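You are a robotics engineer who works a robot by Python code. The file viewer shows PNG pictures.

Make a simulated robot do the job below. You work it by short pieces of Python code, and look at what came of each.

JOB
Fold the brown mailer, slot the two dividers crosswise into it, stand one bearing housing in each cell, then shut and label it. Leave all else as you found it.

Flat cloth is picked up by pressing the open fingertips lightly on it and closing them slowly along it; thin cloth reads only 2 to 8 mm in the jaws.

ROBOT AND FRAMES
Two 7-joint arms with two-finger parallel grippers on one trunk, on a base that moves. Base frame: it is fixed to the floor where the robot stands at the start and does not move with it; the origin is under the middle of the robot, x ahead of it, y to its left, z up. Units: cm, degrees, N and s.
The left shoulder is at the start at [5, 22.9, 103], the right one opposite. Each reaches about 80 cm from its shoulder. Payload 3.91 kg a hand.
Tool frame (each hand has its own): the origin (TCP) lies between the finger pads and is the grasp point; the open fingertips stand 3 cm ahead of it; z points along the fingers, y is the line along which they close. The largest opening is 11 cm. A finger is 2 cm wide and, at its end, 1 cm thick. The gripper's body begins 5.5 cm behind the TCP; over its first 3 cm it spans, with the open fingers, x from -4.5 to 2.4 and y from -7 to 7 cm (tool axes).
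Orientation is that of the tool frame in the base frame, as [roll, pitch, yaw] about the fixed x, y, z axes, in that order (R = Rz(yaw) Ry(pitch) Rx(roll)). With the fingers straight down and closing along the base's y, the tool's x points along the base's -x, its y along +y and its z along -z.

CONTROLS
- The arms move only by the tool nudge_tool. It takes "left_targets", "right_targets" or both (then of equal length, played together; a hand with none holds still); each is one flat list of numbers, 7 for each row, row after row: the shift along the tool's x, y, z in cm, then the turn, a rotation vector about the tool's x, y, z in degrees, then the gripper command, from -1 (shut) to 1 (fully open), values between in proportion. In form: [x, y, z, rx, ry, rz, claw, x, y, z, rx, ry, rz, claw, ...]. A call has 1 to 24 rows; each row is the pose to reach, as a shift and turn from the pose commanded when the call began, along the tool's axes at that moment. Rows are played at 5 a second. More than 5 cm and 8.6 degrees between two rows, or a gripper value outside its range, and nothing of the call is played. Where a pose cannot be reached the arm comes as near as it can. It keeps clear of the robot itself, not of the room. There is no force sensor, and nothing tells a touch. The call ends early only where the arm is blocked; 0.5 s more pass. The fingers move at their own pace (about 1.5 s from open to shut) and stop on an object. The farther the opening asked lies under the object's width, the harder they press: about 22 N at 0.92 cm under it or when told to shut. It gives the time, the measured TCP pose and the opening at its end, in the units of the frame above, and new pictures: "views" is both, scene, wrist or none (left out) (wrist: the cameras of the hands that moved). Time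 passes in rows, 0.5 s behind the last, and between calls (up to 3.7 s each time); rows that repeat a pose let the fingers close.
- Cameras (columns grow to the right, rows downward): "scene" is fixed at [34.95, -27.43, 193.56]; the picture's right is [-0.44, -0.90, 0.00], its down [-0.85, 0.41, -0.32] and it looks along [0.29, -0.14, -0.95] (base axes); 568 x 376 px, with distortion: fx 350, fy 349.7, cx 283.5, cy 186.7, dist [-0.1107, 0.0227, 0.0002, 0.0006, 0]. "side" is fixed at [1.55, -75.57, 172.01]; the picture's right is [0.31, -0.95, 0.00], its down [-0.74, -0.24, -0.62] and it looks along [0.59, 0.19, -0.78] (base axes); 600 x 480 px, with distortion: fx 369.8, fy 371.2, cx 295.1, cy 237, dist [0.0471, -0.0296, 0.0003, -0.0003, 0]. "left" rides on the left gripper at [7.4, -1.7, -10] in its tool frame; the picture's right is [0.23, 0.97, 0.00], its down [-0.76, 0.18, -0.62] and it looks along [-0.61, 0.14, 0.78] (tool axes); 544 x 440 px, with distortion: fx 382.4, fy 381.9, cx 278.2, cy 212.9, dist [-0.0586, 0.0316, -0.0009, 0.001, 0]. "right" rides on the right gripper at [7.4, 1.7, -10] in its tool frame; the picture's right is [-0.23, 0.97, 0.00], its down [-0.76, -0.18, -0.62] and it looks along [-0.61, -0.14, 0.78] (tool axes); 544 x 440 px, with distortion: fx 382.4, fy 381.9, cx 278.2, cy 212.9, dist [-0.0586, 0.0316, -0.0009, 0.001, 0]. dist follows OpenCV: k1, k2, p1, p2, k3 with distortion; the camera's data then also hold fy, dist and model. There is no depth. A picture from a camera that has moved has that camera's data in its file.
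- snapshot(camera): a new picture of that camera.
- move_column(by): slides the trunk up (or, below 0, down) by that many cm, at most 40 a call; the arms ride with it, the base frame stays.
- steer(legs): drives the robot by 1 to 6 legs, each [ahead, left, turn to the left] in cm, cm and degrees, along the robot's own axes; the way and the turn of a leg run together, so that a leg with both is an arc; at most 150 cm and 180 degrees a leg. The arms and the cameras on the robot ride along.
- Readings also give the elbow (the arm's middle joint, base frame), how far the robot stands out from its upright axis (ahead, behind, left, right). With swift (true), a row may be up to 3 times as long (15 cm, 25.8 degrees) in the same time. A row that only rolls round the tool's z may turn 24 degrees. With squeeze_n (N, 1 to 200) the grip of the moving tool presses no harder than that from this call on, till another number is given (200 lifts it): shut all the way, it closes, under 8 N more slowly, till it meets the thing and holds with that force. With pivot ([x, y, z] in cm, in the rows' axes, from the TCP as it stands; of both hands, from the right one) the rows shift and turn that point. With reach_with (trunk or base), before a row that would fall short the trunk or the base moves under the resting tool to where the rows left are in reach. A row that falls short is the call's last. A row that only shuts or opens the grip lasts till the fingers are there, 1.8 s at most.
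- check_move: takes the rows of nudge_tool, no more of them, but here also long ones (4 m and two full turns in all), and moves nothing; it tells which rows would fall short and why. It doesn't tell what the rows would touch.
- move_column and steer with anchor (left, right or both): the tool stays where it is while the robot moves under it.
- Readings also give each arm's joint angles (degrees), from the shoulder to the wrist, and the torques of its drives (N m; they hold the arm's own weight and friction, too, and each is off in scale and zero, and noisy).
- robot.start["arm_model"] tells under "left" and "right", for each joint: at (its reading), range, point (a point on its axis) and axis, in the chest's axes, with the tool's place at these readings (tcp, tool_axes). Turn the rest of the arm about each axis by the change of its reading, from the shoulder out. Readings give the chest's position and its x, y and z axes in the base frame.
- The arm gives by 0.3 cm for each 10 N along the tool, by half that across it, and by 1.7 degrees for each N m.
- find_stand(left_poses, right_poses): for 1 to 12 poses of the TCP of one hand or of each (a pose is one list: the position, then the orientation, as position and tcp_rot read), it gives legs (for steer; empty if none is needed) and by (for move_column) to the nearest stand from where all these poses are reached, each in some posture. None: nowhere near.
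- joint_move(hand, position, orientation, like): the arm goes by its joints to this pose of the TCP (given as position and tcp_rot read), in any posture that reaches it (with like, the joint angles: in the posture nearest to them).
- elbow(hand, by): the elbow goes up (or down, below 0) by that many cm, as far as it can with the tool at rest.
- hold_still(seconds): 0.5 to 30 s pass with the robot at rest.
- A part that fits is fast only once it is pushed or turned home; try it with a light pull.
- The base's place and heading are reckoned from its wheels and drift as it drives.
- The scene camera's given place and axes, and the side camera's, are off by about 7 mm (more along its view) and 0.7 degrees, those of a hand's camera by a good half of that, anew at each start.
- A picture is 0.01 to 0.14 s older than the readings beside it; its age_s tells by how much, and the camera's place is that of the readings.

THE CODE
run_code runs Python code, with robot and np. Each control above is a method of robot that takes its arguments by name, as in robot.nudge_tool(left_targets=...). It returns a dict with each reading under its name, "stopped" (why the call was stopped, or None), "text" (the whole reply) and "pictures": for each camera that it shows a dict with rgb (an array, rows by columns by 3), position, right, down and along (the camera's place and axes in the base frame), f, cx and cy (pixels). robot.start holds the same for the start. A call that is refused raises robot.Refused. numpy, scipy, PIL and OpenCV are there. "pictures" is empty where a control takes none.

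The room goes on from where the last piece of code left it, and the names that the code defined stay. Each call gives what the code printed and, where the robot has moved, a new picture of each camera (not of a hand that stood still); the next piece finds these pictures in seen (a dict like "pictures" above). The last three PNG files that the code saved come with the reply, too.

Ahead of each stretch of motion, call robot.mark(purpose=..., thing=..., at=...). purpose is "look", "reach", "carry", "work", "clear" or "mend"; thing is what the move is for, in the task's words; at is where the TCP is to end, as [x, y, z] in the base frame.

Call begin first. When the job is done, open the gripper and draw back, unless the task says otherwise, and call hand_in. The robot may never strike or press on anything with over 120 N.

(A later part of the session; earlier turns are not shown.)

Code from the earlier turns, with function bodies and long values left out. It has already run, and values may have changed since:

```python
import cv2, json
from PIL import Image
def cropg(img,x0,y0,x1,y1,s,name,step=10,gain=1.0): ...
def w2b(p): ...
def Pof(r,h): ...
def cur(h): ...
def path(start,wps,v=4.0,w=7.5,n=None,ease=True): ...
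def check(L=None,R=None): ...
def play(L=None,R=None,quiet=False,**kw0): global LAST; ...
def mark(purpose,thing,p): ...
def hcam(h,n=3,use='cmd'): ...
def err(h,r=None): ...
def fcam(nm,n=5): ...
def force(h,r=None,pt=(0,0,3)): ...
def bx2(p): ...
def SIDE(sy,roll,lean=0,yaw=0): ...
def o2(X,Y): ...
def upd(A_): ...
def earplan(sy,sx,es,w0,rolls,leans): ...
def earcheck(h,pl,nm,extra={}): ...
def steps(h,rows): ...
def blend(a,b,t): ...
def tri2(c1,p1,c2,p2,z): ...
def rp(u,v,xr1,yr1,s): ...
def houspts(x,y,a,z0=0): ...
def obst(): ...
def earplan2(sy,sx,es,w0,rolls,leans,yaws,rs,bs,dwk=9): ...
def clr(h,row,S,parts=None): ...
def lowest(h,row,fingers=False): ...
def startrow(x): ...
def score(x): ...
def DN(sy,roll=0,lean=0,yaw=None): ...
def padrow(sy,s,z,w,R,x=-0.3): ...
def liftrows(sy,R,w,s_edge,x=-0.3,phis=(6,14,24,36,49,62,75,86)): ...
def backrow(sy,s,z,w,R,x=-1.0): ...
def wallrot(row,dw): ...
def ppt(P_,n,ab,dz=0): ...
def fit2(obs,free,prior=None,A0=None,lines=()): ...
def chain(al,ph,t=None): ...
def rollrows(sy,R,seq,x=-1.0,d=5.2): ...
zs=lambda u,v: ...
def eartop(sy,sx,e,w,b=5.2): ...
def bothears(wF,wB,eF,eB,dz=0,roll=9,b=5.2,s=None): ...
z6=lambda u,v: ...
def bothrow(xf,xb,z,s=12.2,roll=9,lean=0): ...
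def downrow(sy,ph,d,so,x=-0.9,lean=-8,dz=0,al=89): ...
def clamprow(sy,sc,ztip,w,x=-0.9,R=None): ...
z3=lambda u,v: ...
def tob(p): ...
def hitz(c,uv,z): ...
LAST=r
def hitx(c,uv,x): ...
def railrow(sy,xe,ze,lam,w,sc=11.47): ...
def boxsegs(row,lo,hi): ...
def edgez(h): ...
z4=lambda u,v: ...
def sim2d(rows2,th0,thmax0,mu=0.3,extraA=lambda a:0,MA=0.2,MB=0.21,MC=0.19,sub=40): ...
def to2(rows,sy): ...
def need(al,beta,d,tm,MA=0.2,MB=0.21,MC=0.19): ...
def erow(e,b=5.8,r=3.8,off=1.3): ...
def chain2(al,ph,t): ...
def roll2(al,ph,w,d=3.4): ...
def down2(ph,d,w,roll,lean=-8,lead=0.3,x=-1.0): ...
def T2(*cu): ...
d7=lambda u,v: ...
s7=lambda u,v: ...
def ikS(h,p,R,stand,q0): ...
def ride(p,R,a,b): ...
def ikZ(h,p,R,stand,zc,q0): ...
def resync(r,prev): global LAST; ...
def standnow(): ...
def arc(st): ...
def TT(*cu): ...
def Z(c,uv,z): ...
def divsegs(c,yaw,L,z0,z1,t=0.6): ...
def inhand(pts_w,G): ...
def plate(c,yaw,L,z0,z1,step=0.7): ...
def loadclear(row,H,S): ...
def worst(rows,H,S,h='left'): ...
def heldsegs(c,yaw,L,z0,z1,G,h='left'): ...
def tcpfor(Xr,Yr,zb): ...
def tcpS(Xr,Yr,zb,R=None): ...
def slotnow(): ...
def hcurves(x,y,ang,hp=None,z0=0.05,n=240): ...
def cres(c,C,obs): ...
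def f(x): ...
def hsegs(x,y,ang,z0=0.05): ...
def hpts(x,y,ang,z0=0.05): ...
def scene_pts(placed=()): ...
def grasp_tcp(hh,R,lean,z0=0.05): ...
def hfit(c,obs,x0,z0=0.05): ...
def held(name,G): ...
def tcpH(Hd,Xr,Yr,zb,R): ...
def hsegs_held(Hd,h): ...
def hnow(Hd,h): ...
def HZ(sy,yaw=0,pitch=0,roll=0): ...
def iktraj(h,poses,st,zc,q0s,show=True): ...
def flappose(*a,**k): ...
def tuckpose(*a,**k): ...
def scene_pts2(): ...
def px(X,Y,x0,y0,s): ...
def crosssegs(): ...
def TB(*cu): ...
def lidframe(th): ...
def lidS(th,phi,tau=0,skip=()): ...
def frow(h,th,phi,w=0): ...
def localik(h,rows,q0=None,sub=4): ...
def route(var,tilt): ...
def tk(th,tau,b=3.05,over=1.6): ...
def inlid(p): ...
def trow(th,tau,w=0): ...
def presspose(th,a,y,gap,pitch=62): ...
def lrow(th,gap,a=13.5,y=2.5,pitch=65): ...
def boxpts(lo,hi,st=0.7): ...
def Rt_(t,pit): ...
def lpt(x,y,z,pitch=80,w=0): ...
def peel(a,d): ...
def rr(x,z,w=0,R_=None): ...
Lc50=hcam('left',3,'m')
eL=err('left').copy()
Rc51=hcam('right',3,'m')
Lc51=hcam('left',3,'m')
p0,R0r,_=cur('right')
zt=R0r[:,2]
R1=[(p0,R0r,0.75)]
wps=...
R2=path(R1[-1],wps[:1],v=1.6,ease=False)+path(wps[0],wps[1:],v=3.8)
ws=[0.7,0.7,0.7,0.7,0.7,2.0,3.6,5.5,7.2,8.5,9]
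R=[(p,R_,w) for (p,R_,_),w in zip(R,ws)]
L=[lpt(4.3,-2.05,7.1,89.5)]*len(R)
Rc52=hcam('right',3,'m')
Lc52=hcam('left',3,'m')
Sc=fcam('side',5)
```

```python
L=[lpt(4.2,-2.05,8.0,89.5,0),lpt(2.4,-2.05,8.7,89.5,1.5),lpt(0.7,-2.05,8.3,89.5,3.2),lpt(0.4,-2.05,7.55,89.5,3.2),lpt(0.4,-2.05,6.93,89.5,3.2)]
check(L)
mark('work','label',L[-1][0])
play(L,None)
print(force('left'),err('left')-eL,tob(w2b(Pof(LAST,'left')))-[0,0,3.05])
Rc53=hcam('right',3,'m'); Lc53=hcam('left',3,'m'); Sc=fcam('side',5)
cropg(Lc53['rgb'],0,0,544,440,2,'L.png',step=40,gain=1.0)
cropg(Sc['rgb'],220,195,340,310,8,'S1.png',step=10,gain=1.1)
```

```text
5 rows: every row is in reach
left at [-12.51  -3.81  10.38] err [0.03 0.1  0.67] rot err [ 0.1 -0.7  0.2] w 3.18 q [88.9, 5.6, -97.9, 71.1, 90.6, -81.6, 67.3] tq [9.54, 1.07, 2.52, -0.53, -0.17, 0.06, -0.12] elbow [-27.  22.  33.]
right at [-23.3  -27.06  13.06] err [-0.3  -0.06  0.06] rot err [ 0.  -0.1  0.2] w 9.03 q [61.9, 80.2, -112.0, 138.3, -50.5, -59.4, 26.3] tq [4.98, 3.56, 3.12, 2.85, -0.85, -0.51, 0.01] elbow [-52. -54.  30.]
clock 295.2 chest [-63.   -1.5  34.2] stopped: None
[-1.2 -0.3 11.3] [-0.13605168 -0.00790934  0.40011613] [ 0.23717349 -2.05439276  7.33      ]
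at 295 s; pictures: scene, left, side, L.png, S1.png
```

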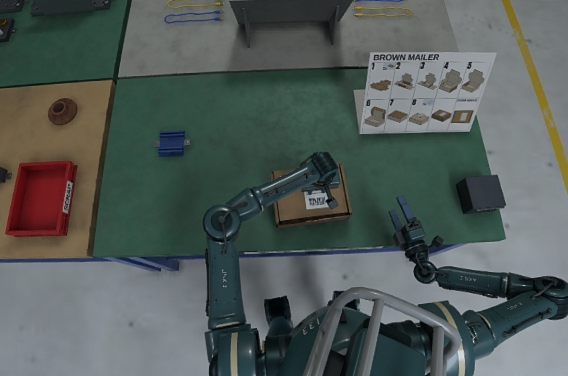

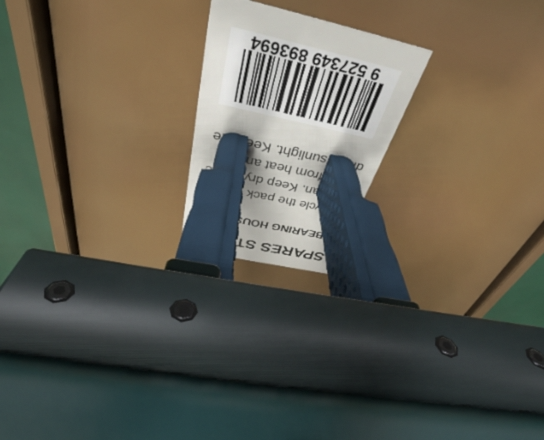

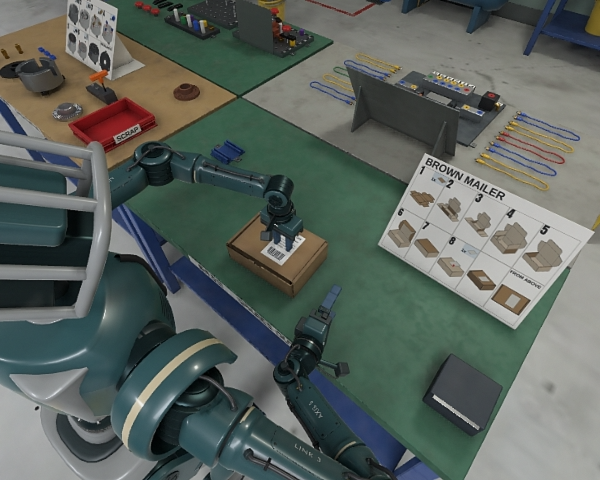

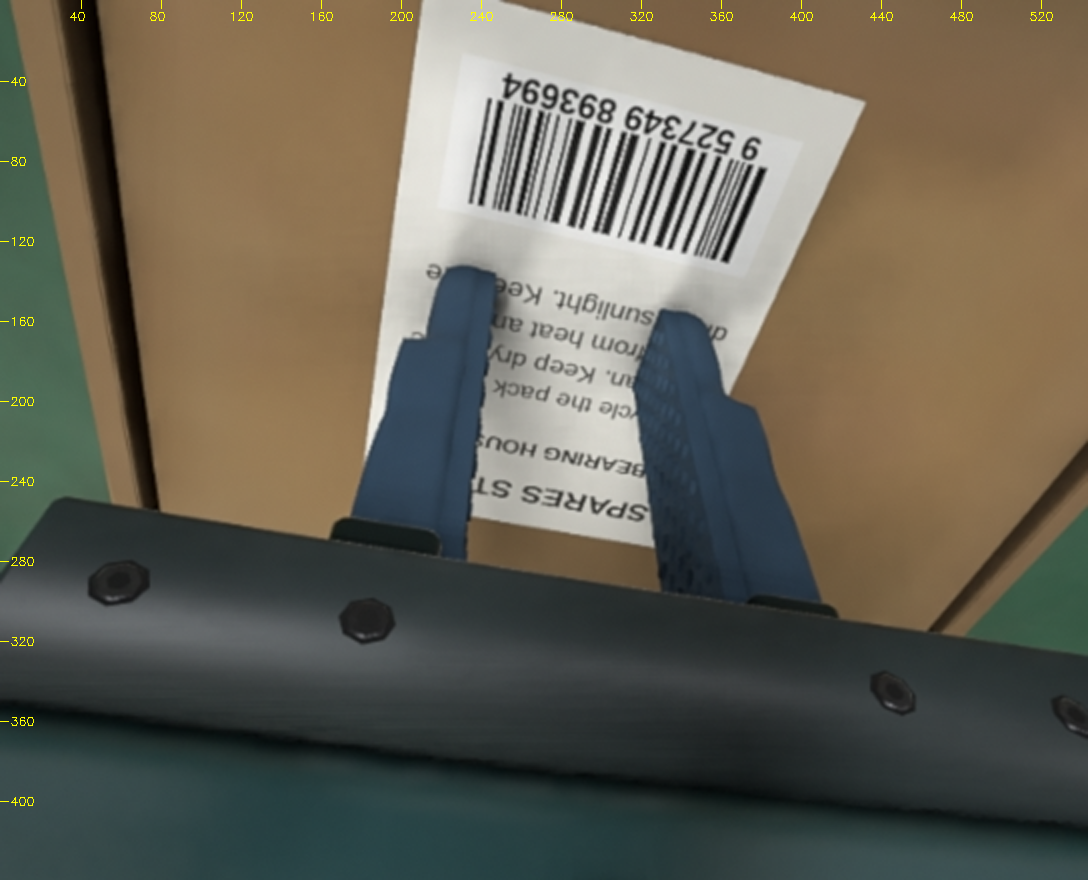

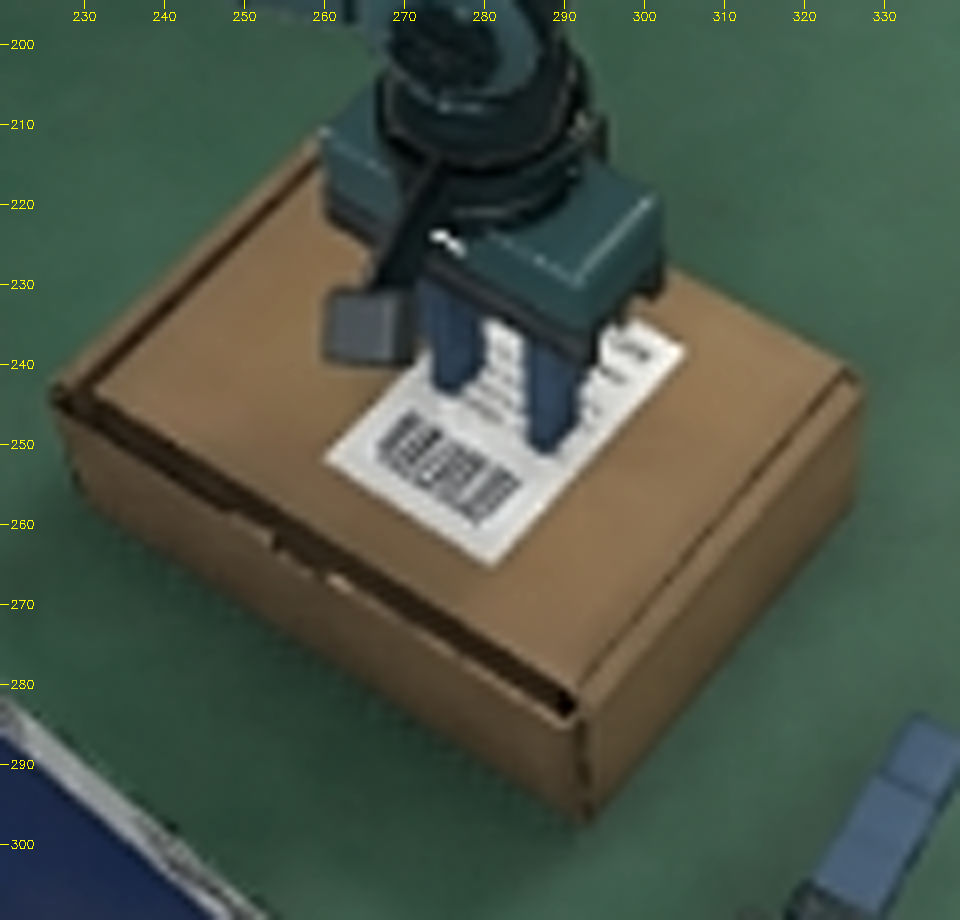

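```python
L=[lpt(0.3,-2.05,7.9,89.5,3.2),lpt(-1.5,-2.05,8.5,89.5,3.2),lpt(-3.2,-2.05,8.1,89.5,3.2),lpt(-3.5,-2.05,7.4,89.5,3.2),lpt(-3.5,-2.05,6.78,89.5,3.2)]
check(L)
mark('work','label',L[-1][0])
play(L,None)
print(force('left'),err('left')-eL,tob(w2b(Pof(LAST,'left')))-[0,0,3.05])
Lc54=hcam('left',3,'m'); Sc=fcam('side',5)
cropg(Lc54['rgb'],0,0,544,440,2,'L.png',step=40,gain=1.0)
cropg(Sc['rgb'],220,195,340,310,8,'S1.png',step=10,gain=1.1)
```

```text
5 rows: every row is in reach
left at [-16.3   -3.94  10.27] err [0.14 0.07 0.71] rot err [ 0.1 -0.7  0.2] w 3.18 q [90.0, 8.2, -99.0, 81.8, 90.2, -80.8, 75.2] tq [9.14, -1.18, 3.08, -0.73, -0.03, 0.36, -0.07] elbow [-27.  24.  34.]
right at [-23.33 -27.07  13.13] err [-0.33 -0.07  0.13] rot err [ 0.  -0.1  0.2] w 9.03 q [62.1, 80.3, -111.8, 138.5, -50.2, -59.3, 26.1] tq [4.6, 3.58, 3.08, 2.74, -0.86, -0.5, 0.01] elbow [-52. -55.  30.]
clock 296.5 chest [-63.   -1.5  34.1] stopped: None
[-1.   1.5 11.4] [-0.02667247 -0.03816039  0.44011613] [-3.55426511 -2.08745876  7.22      ]
at 297 s; pictures: scene, left, side, L.png, S1.png
```

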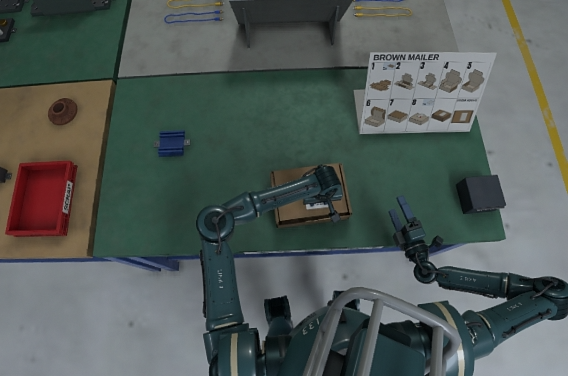

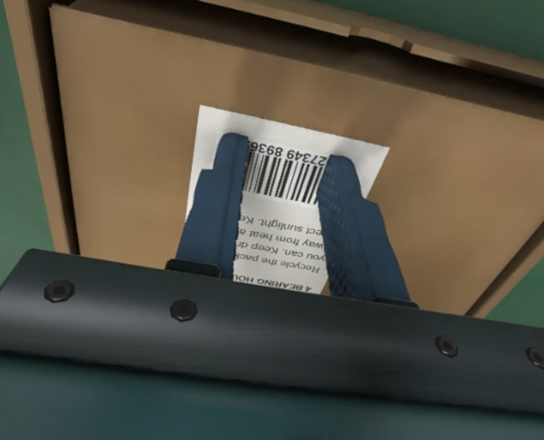

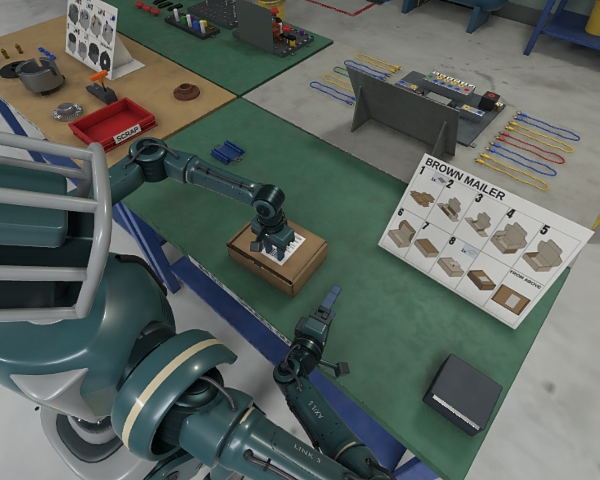

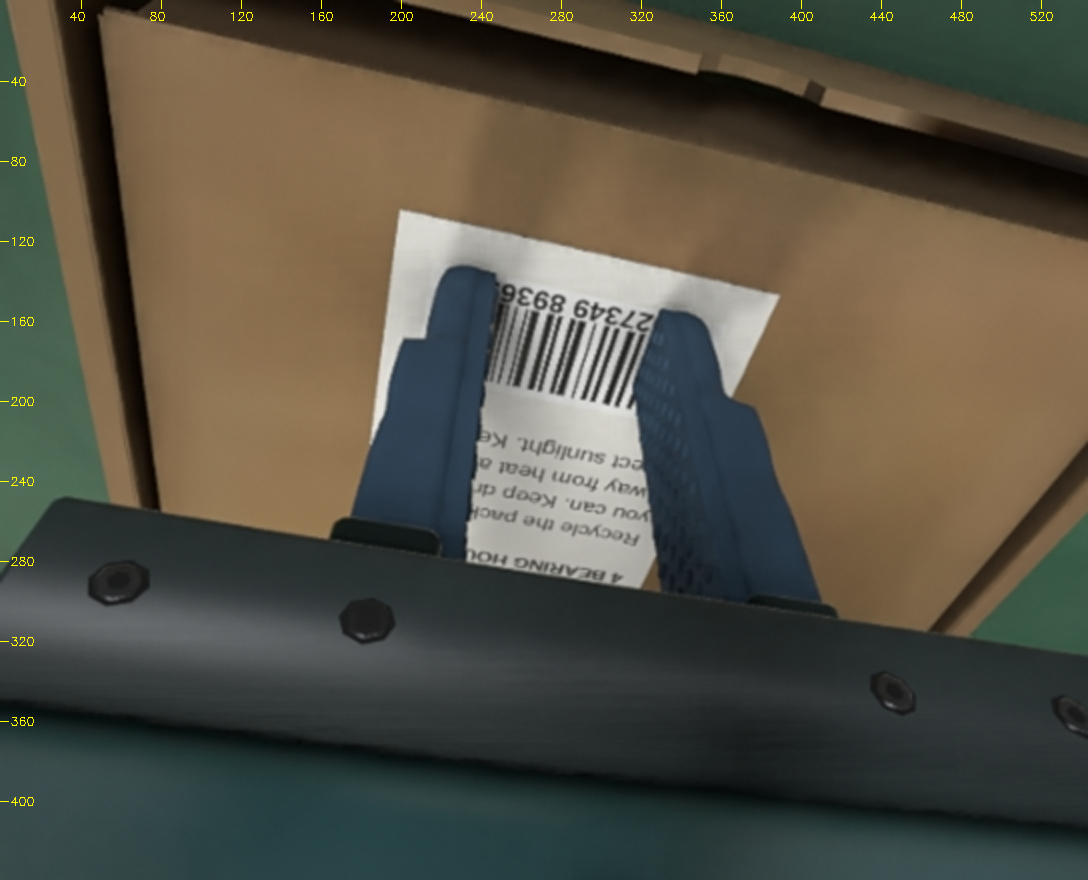

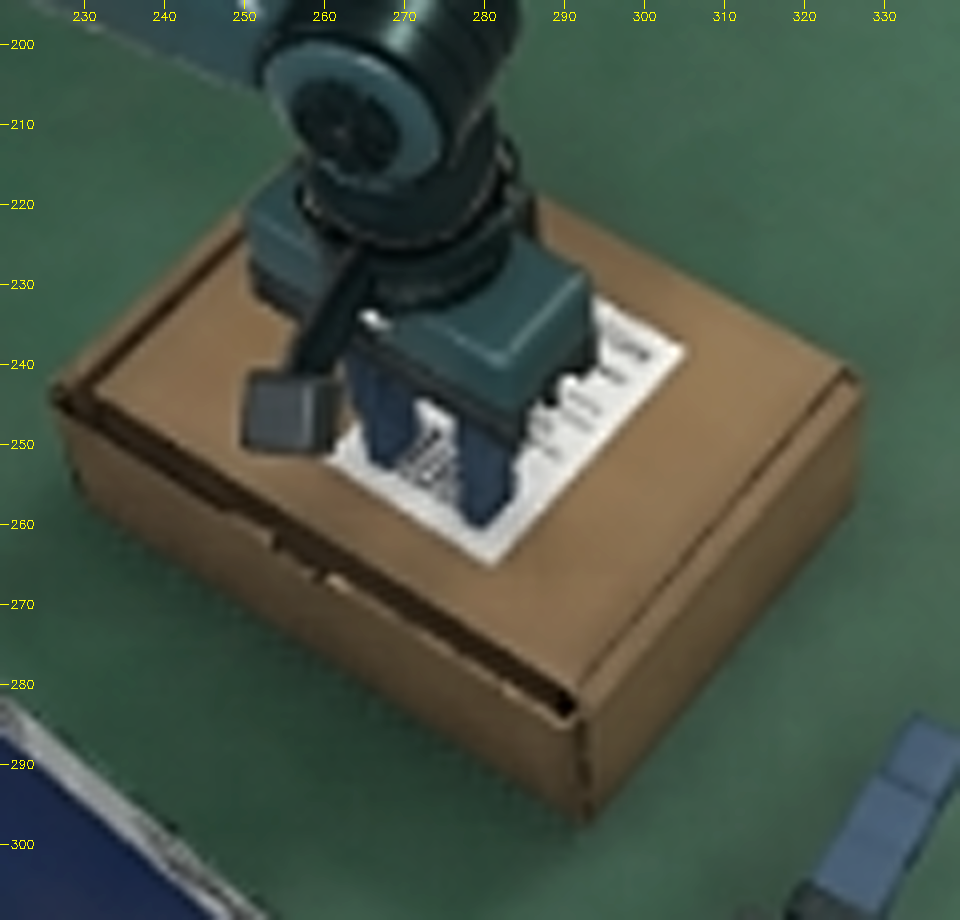

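```python
def labcorn(c,uvs,z=7.2): return [hitz(c,uv,z).round(2) for uv in uvs]
print('before',labcorn(Lc54,[(199.5,104.5),(389.5,147.5),(50.5,7)]))
L=[lpt(-3.3,-2.05,7.05,89.5,3.2),lpt(-2.8,-2.05,7.08,89.5,3.2),lpt(-2.3,-2.05,7.09,89.5,3.2)]
mark('work','label',L[-1][0])
play(L,None)
print(force('left'),err('left')-eL,tob(w2b(Pof(LAST,'left')))-[0,0,3.05])
Lc55=hcam('left',3,'m'); Sc2=fcam('side',5)
cropg(Lc55['rgb'],0,0,544,440,2,'L.png',step=40,gain=1.0)
cropg(Sc2['rgb'],220,195,340,310,8,'S1.png',step=10,gain=1.1)
```

```text
before [array([-5.29, -5.69,  7.2 ]), array([-5.25,  1.85,  7.2 ]), array([ -7.51, -10.7 ,   7.2 ])]
left at [-15.42  -3.9   10.26] err [-0.17  0.08  0.39] rot err [-0.   0.1 -0. ] w 3.18 q [89.7, 7.4, -98.6, 78.6, 91.0, -81.4, 72.7] tq [12.0, 1.1, 3.78, -1.9, -0.99, 0.48, -0.02] elbow [-27.  23.  34.]
right at [-23.31 -27.08  13.08] err [-0.31 -0.08  0.08] rot err [ 0.  -0.1  0.2] w 9.03 q [62.1, 80.4, -111.8, 138.5, -50.2, -59.3, 26.1] tq [5.01, 4.26, 3.13, 2.64, -0.78, -0.35, -0.03] elbow [-52. -55.  30.]
clock 297.6 chest [-63.   -1.5  34.1] stopped: None
[-5.3  0.5  8.4] [-0.34475377 -0.03140012  0.12011613] [-2.6720657  -2.07248534  7.21      ]
at 298 s; pictures: scene, left, side, L.png, S1.png
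```

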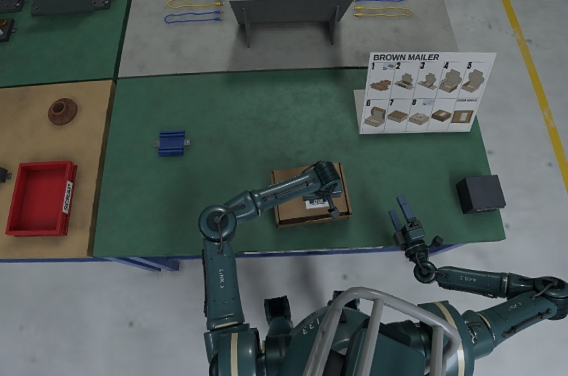

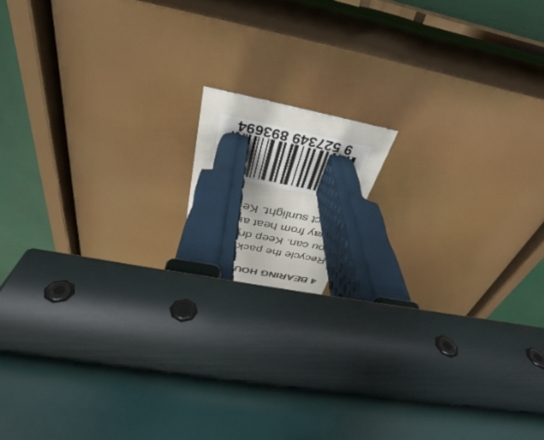

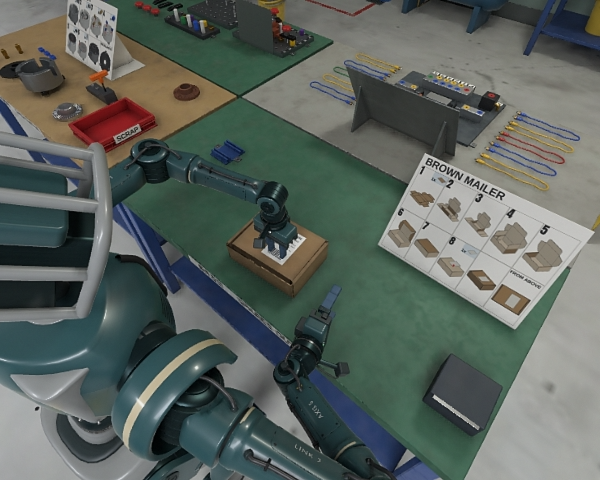

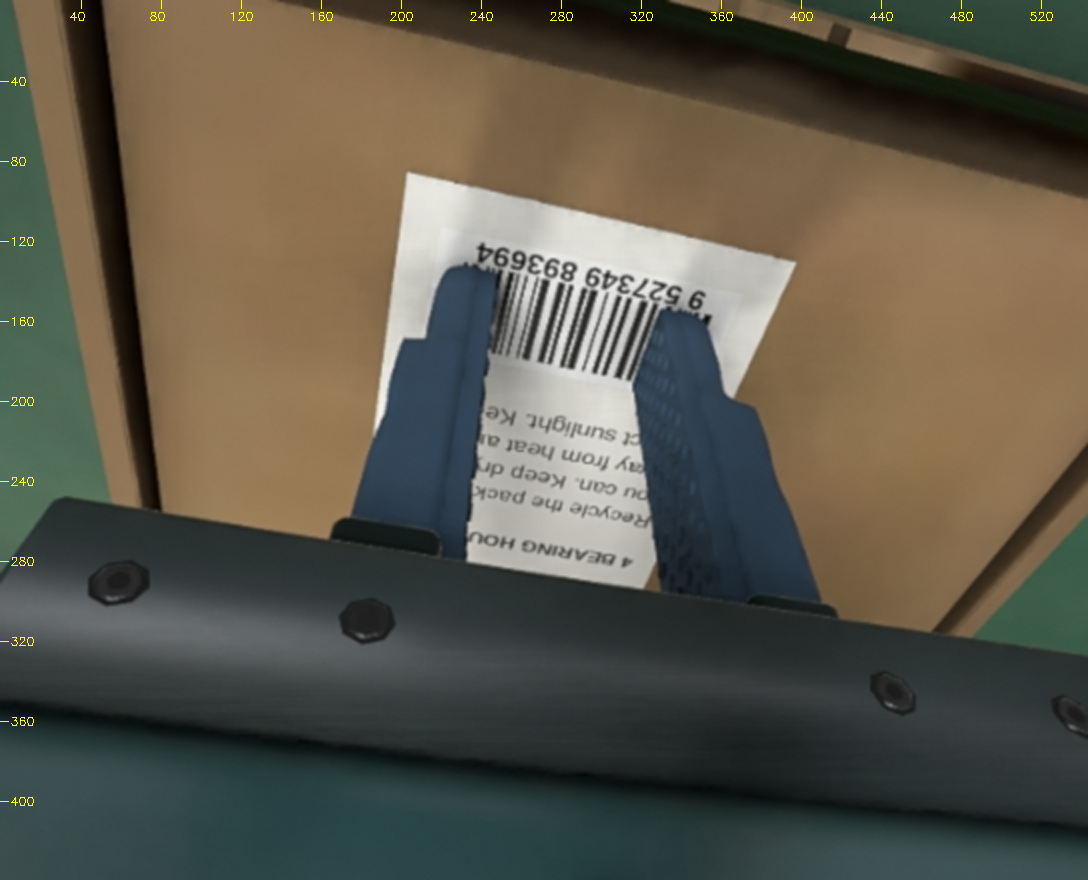

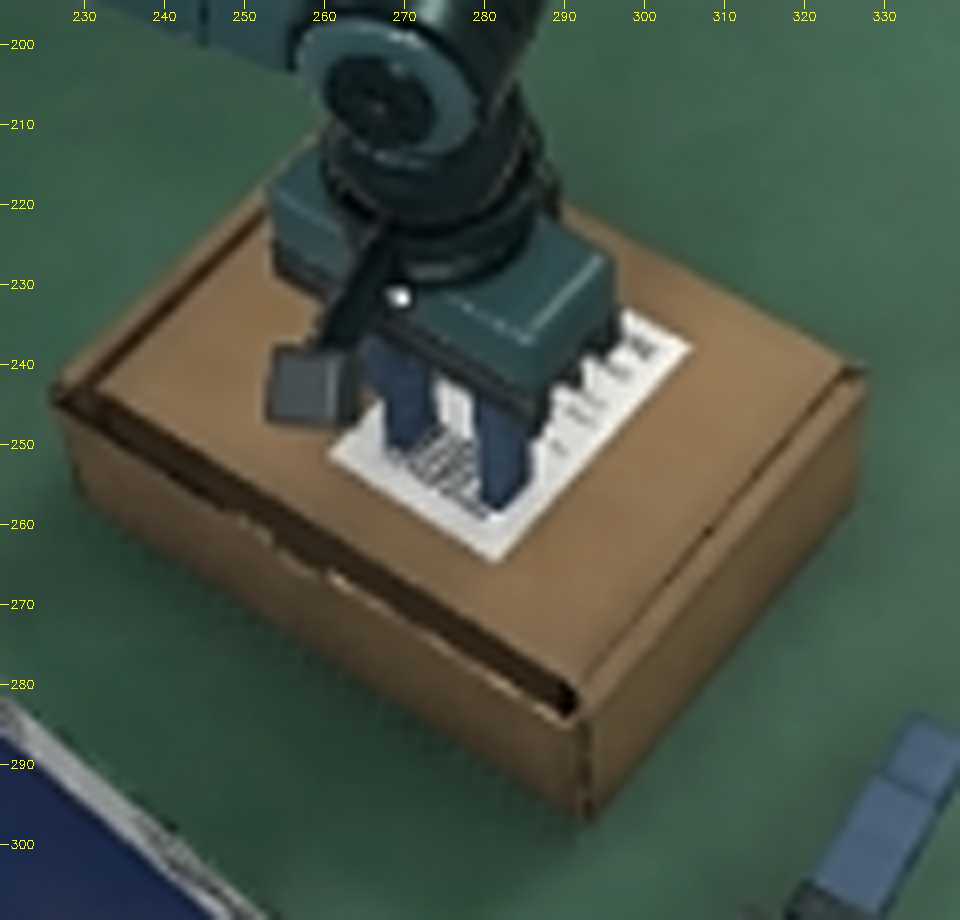

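```python
L1=[lpt(-3.1,-2.05,7.08,89.5,3.2),lpt(-3.9,-2.05,7.05,89.5,3.2),lpt(-4.2,-2.05,7.05,89.5,3.2),lpt(-4.2,-2.05,7.9,89.5,3.2)]
endL=(np.array([-23.5,13.0,23.5]),DN(1,0,-12),10.0)
L2=path(L1[-1],[lpt(-5.0,-0.8,11.5,88,4.0),endL],v=4.0)
L=L1+L2
check(L)
mark('work','label',L1[-2][0])
play(L1[:3],None,quiet=True)
print(force('left'),err('left')-eL)
mark('clear','label',endL[0])
play(L1[3:]+L2,None)
Lc56=hcam('left',3,'m'); Rc56=hcam('right',3,'m'); Sc3=fcam('side',6); Dc3=fcam('scene',6)
cropg(Lc56['rgb'],0,0,544,440,2,'L.png',step=40,gain=1.0)
cropg(Sc3['rgb'],220,195,340,310,8,'S1.png',step=10,gain=1.1)
cropg(Dc3['rgb'],265,150,365,240,9,'D1.png',step=10,gain=1.2)
```

```text
11 rows: every row is in reach
[ 3.8 -0.   6.9] [ 0.19654464 -0.05750665  0.35011613]
left at [-23.36  13.2   23.52] err [0.14 0.2  0.02] rot err [-0.6 -0.4  0.2] w 10.03 q [107.0, 45.5, -92.2, 123.0, 93.4, -89.1, 79.2] tq [10.73, -1.23, 5.38, -2.17, -0.09, -0.06, 0.03] elbow [-36.  42.  41.]
right at [-23.24 -27.13  12.97] err [-0.24 -0.13 -0.03] rot err [0.1 0.  0.2] w 9.03 q [62.2, 80.5, -111.8, 138.6, -50.1, -59.2, 26.0] tq [5.02, 4.03, 3.55, 3.18, -0.76, -0.43, -0.04] elbow [-52. -55.  30.]
clock 300.7 chest [-63.   -1.5  34. ] stopped: None
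at 301 s; pictures: scene, left, side, L.png, S1.png, D1.png
```

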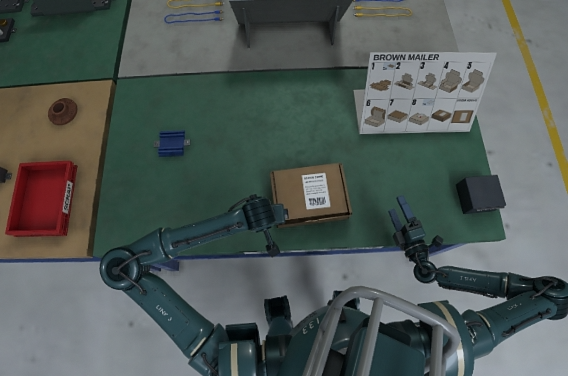

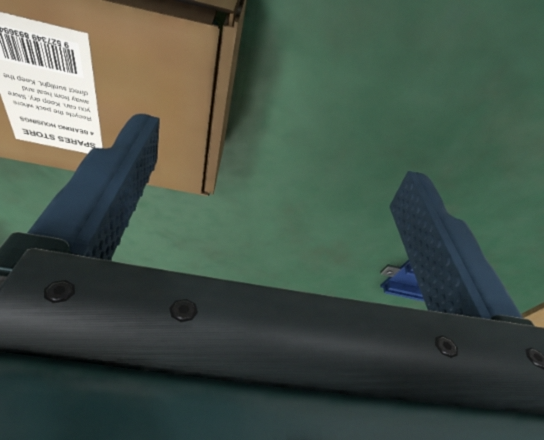

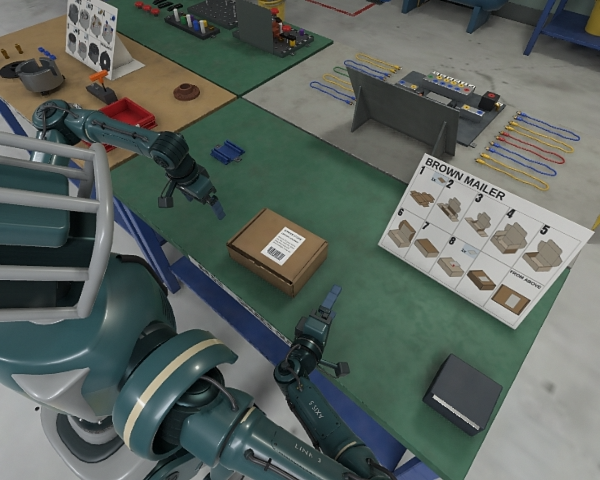

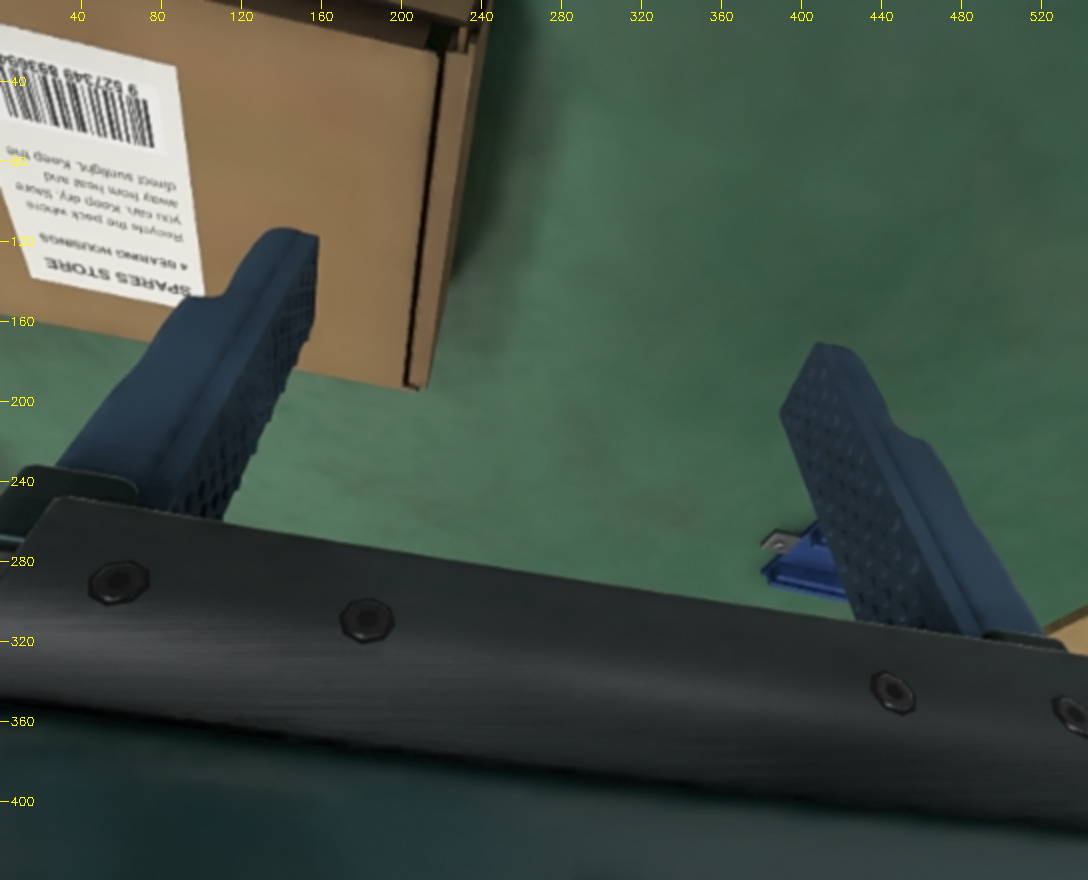

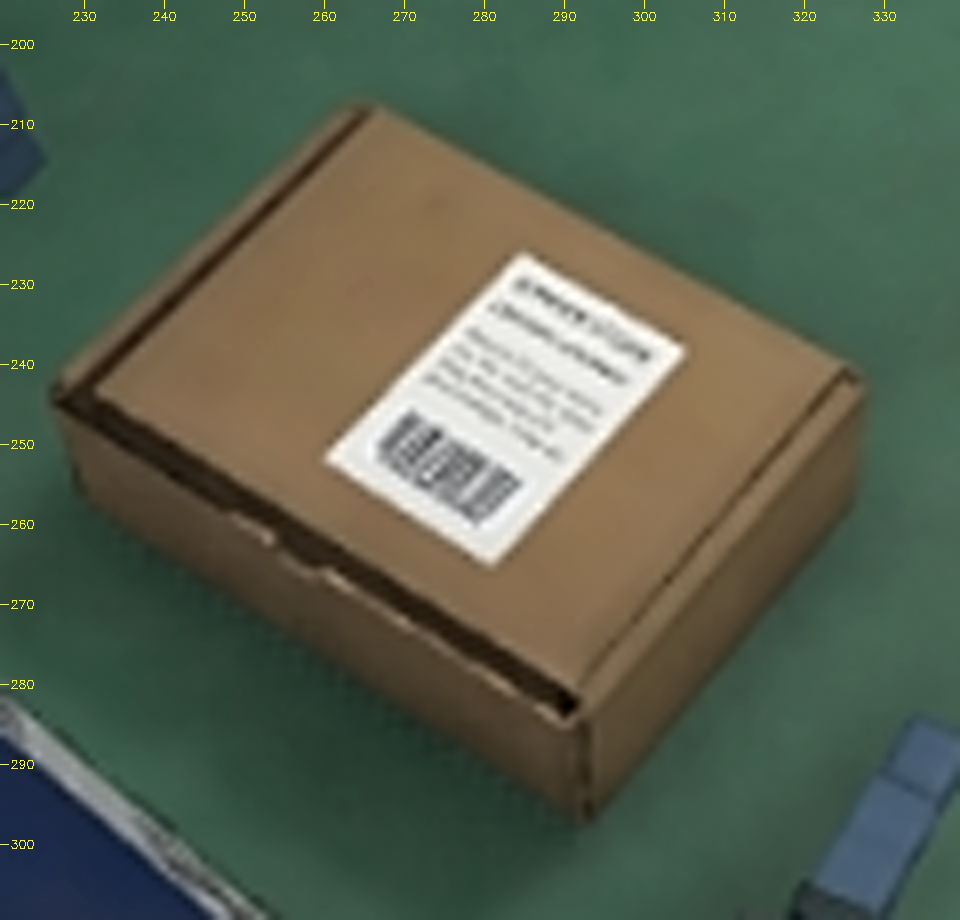

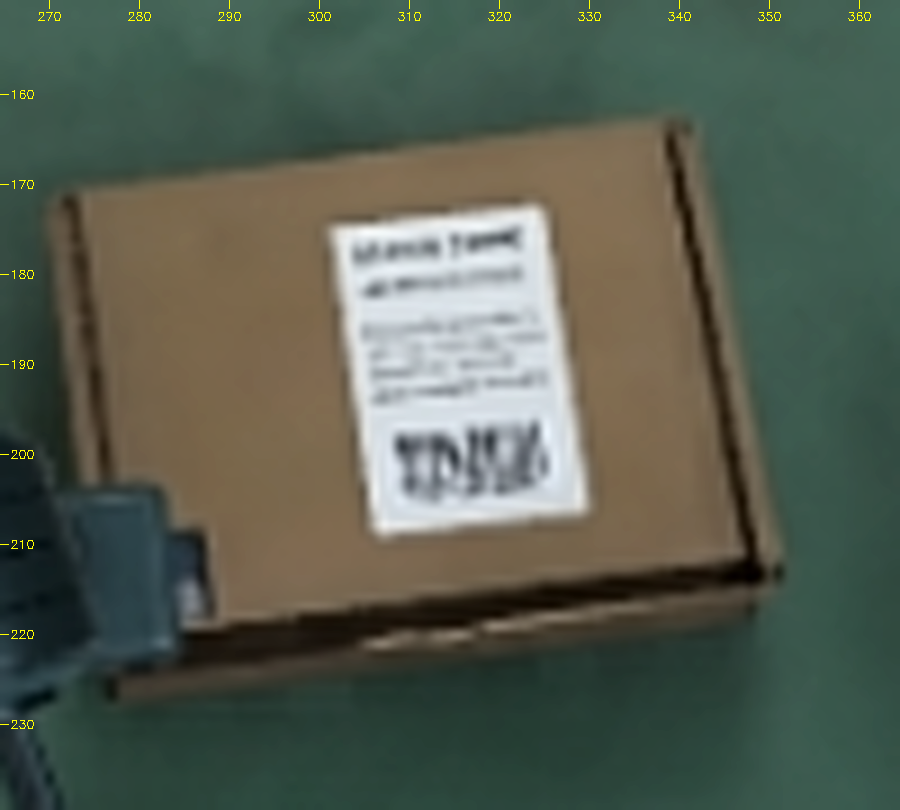

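```python
print('label',TB((Sc3,(284.8,225.8)),(Dc3,(301,174.6))),TB((Sc3,(305.4,238.2)),(Dc3,(325,172))),TB((Sc3,(280.8,265.4)),(Dc3,(330.3,206.7))),TB((Sc3,(260,251.7)),(Dc3,(305.8,209.3)),(Lc56,(87.5,33))))
print('lid FL',TB((Sc3,(231.2,243.2)),(Lc56,(218,26))),'lid BL',TB((Lc56,(200,192)),(Lc50,(480,256.5))))
s0=robot.start['pictures']
a=np.vstack([s0['scene']['rgb'],Dc3['rgb']]); Image.fromarray(cv2.resize(a,None,fx=1.7,fy=1.7,interpolation=cv2.INTER_CUBIC)).save('cmpD.png')
a=np.hstack([s0['side']['rgb'],Sc3['rgb']]); Image.fromarray(cv2.resize(a,None,fx=1.4,fy=1.4,interpolation=cv2.INTER_CUBIC)).save('cmpS.png')
d=np.abs(s0['side']['rgb'].astype(float)/s0['side']['rgb'].mean()-Sc3['rgb'].astype(float)/Sc3['rgb'].mean()).mean(2)
Image.fromarray(cv2.resize(np.clip(d*400,0,255).astype(np.uint8),None,fx=1.7,fy=1.7)).save('diff.png')
```

```text
label (array([6.21, 1.98, 7.46]), array([0.1, 0.1])) (array([ 5.99, -5.81,  7.71]), array([0.2, 0.1])) (array([-5.53, -5.71,  7.29]), array([0.2, 0.2])) (array([-5.37,  1.94,  7.3 ]), array([0.3, 0.5, 1.4]))
lid FL (array([-7.93, 10.49,  7.23]), array([0. , 0.2])) lid BL (array([ 8.45, 10.64,  7.57]), array([0.7, 1.2]))
at 301 s; pictures: cmpD.png, cmpS.png, diff.png
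```

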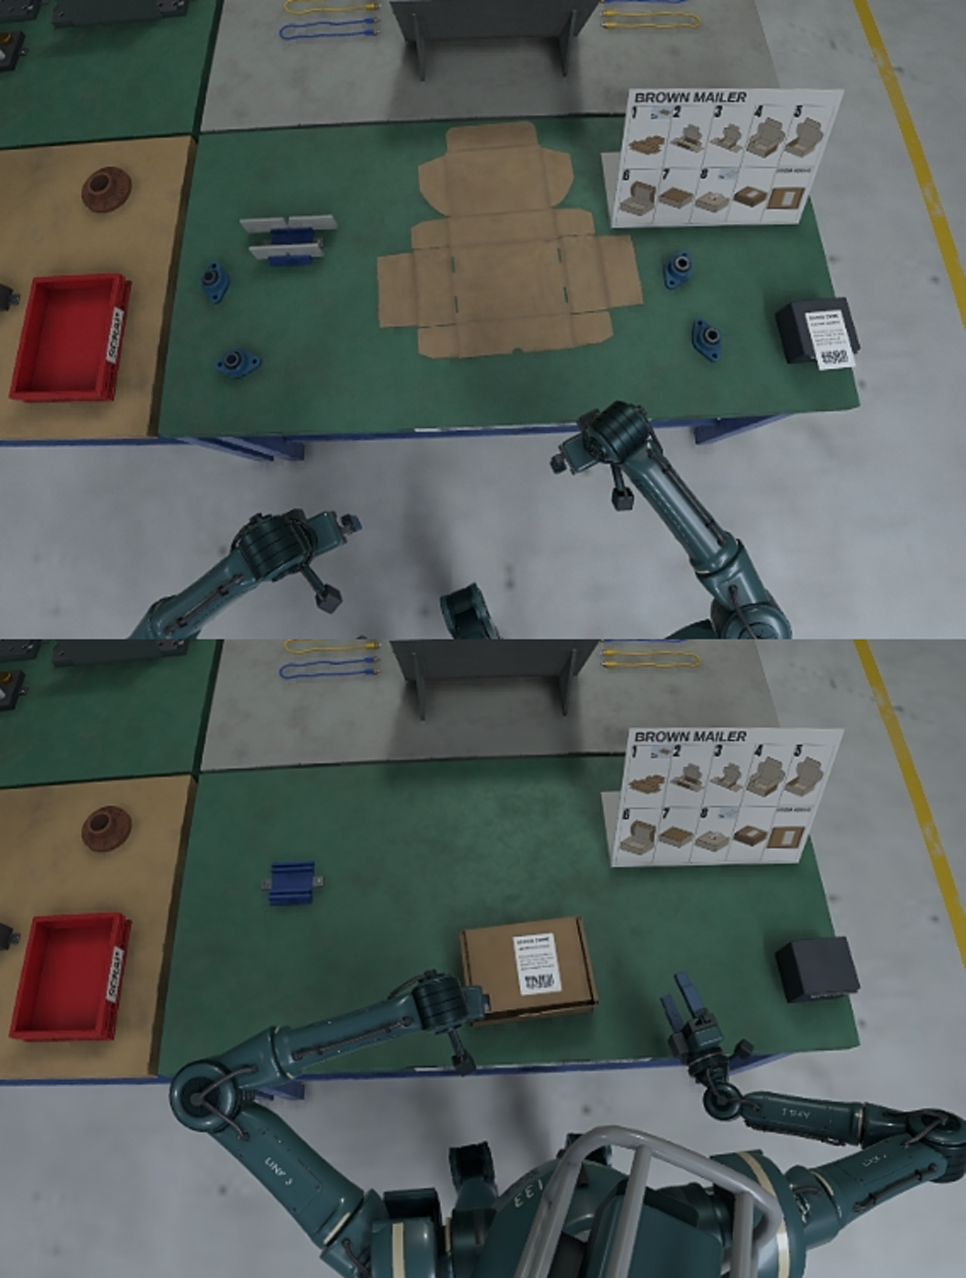

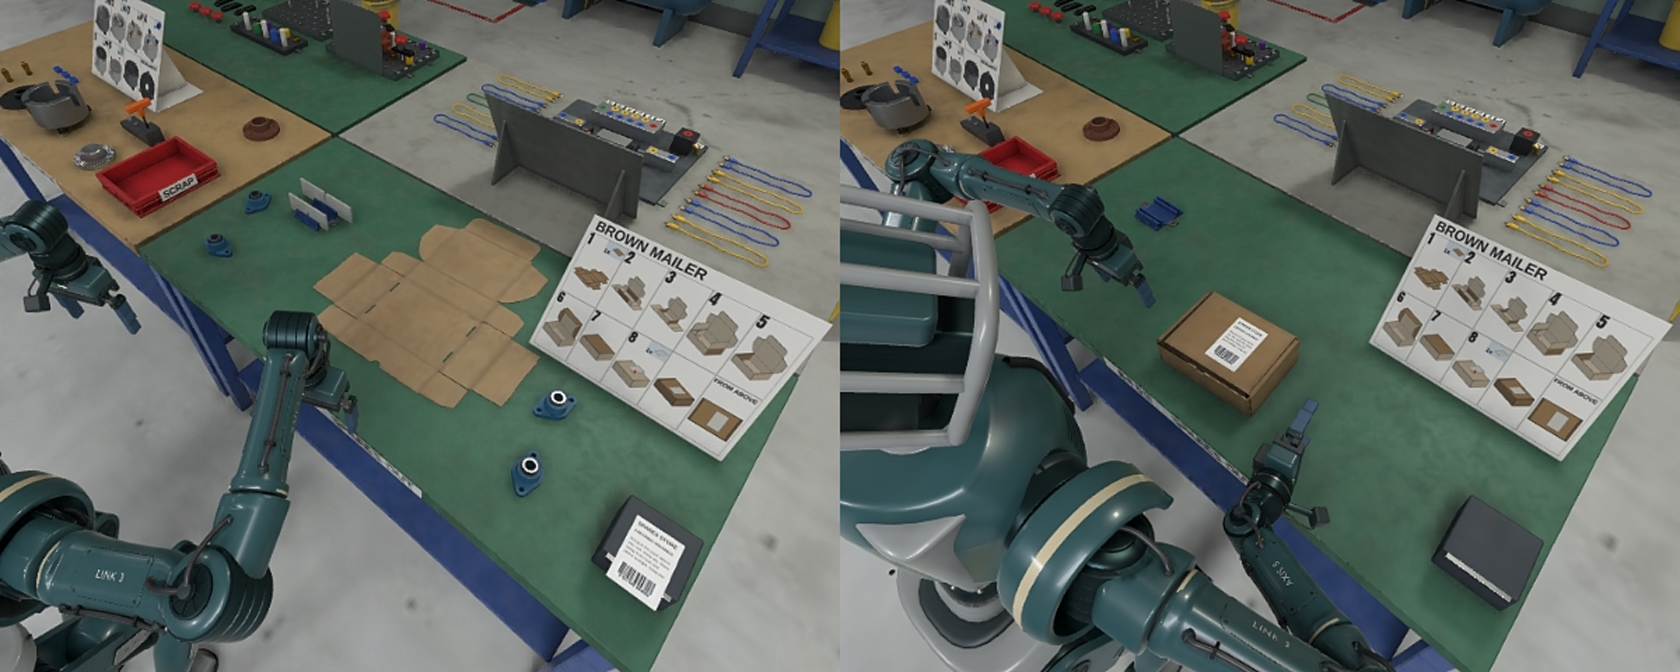

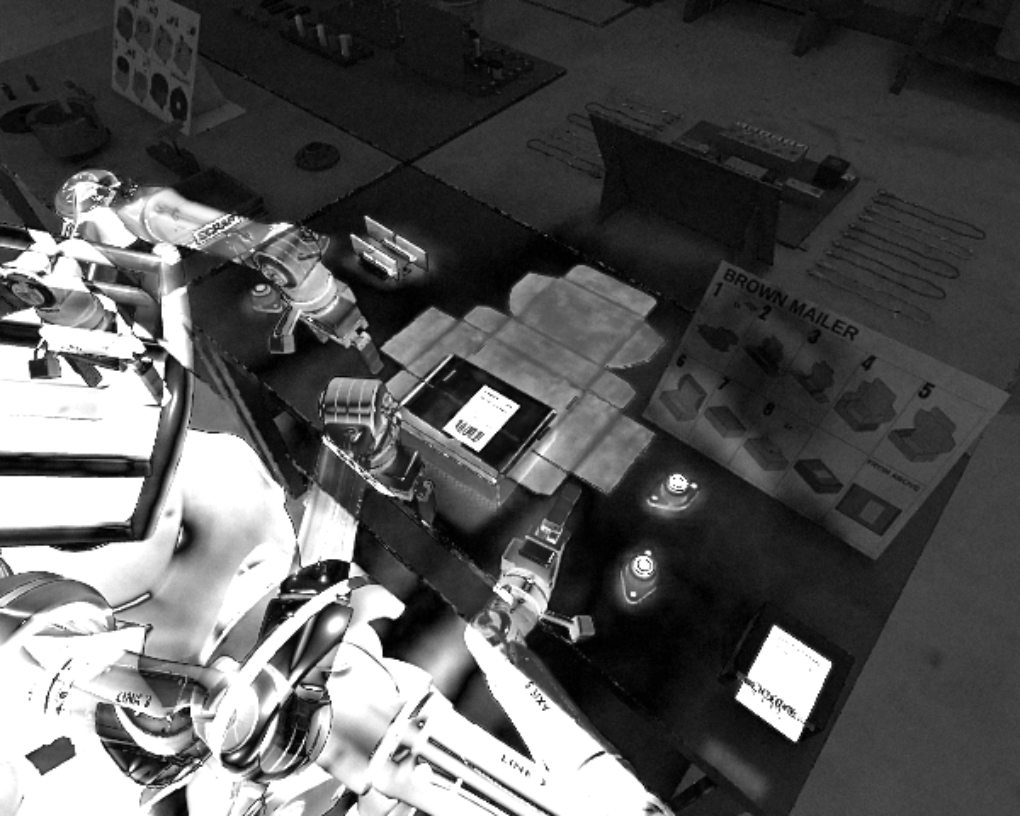

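Request:
hand_in()

```text
Handed in.
```

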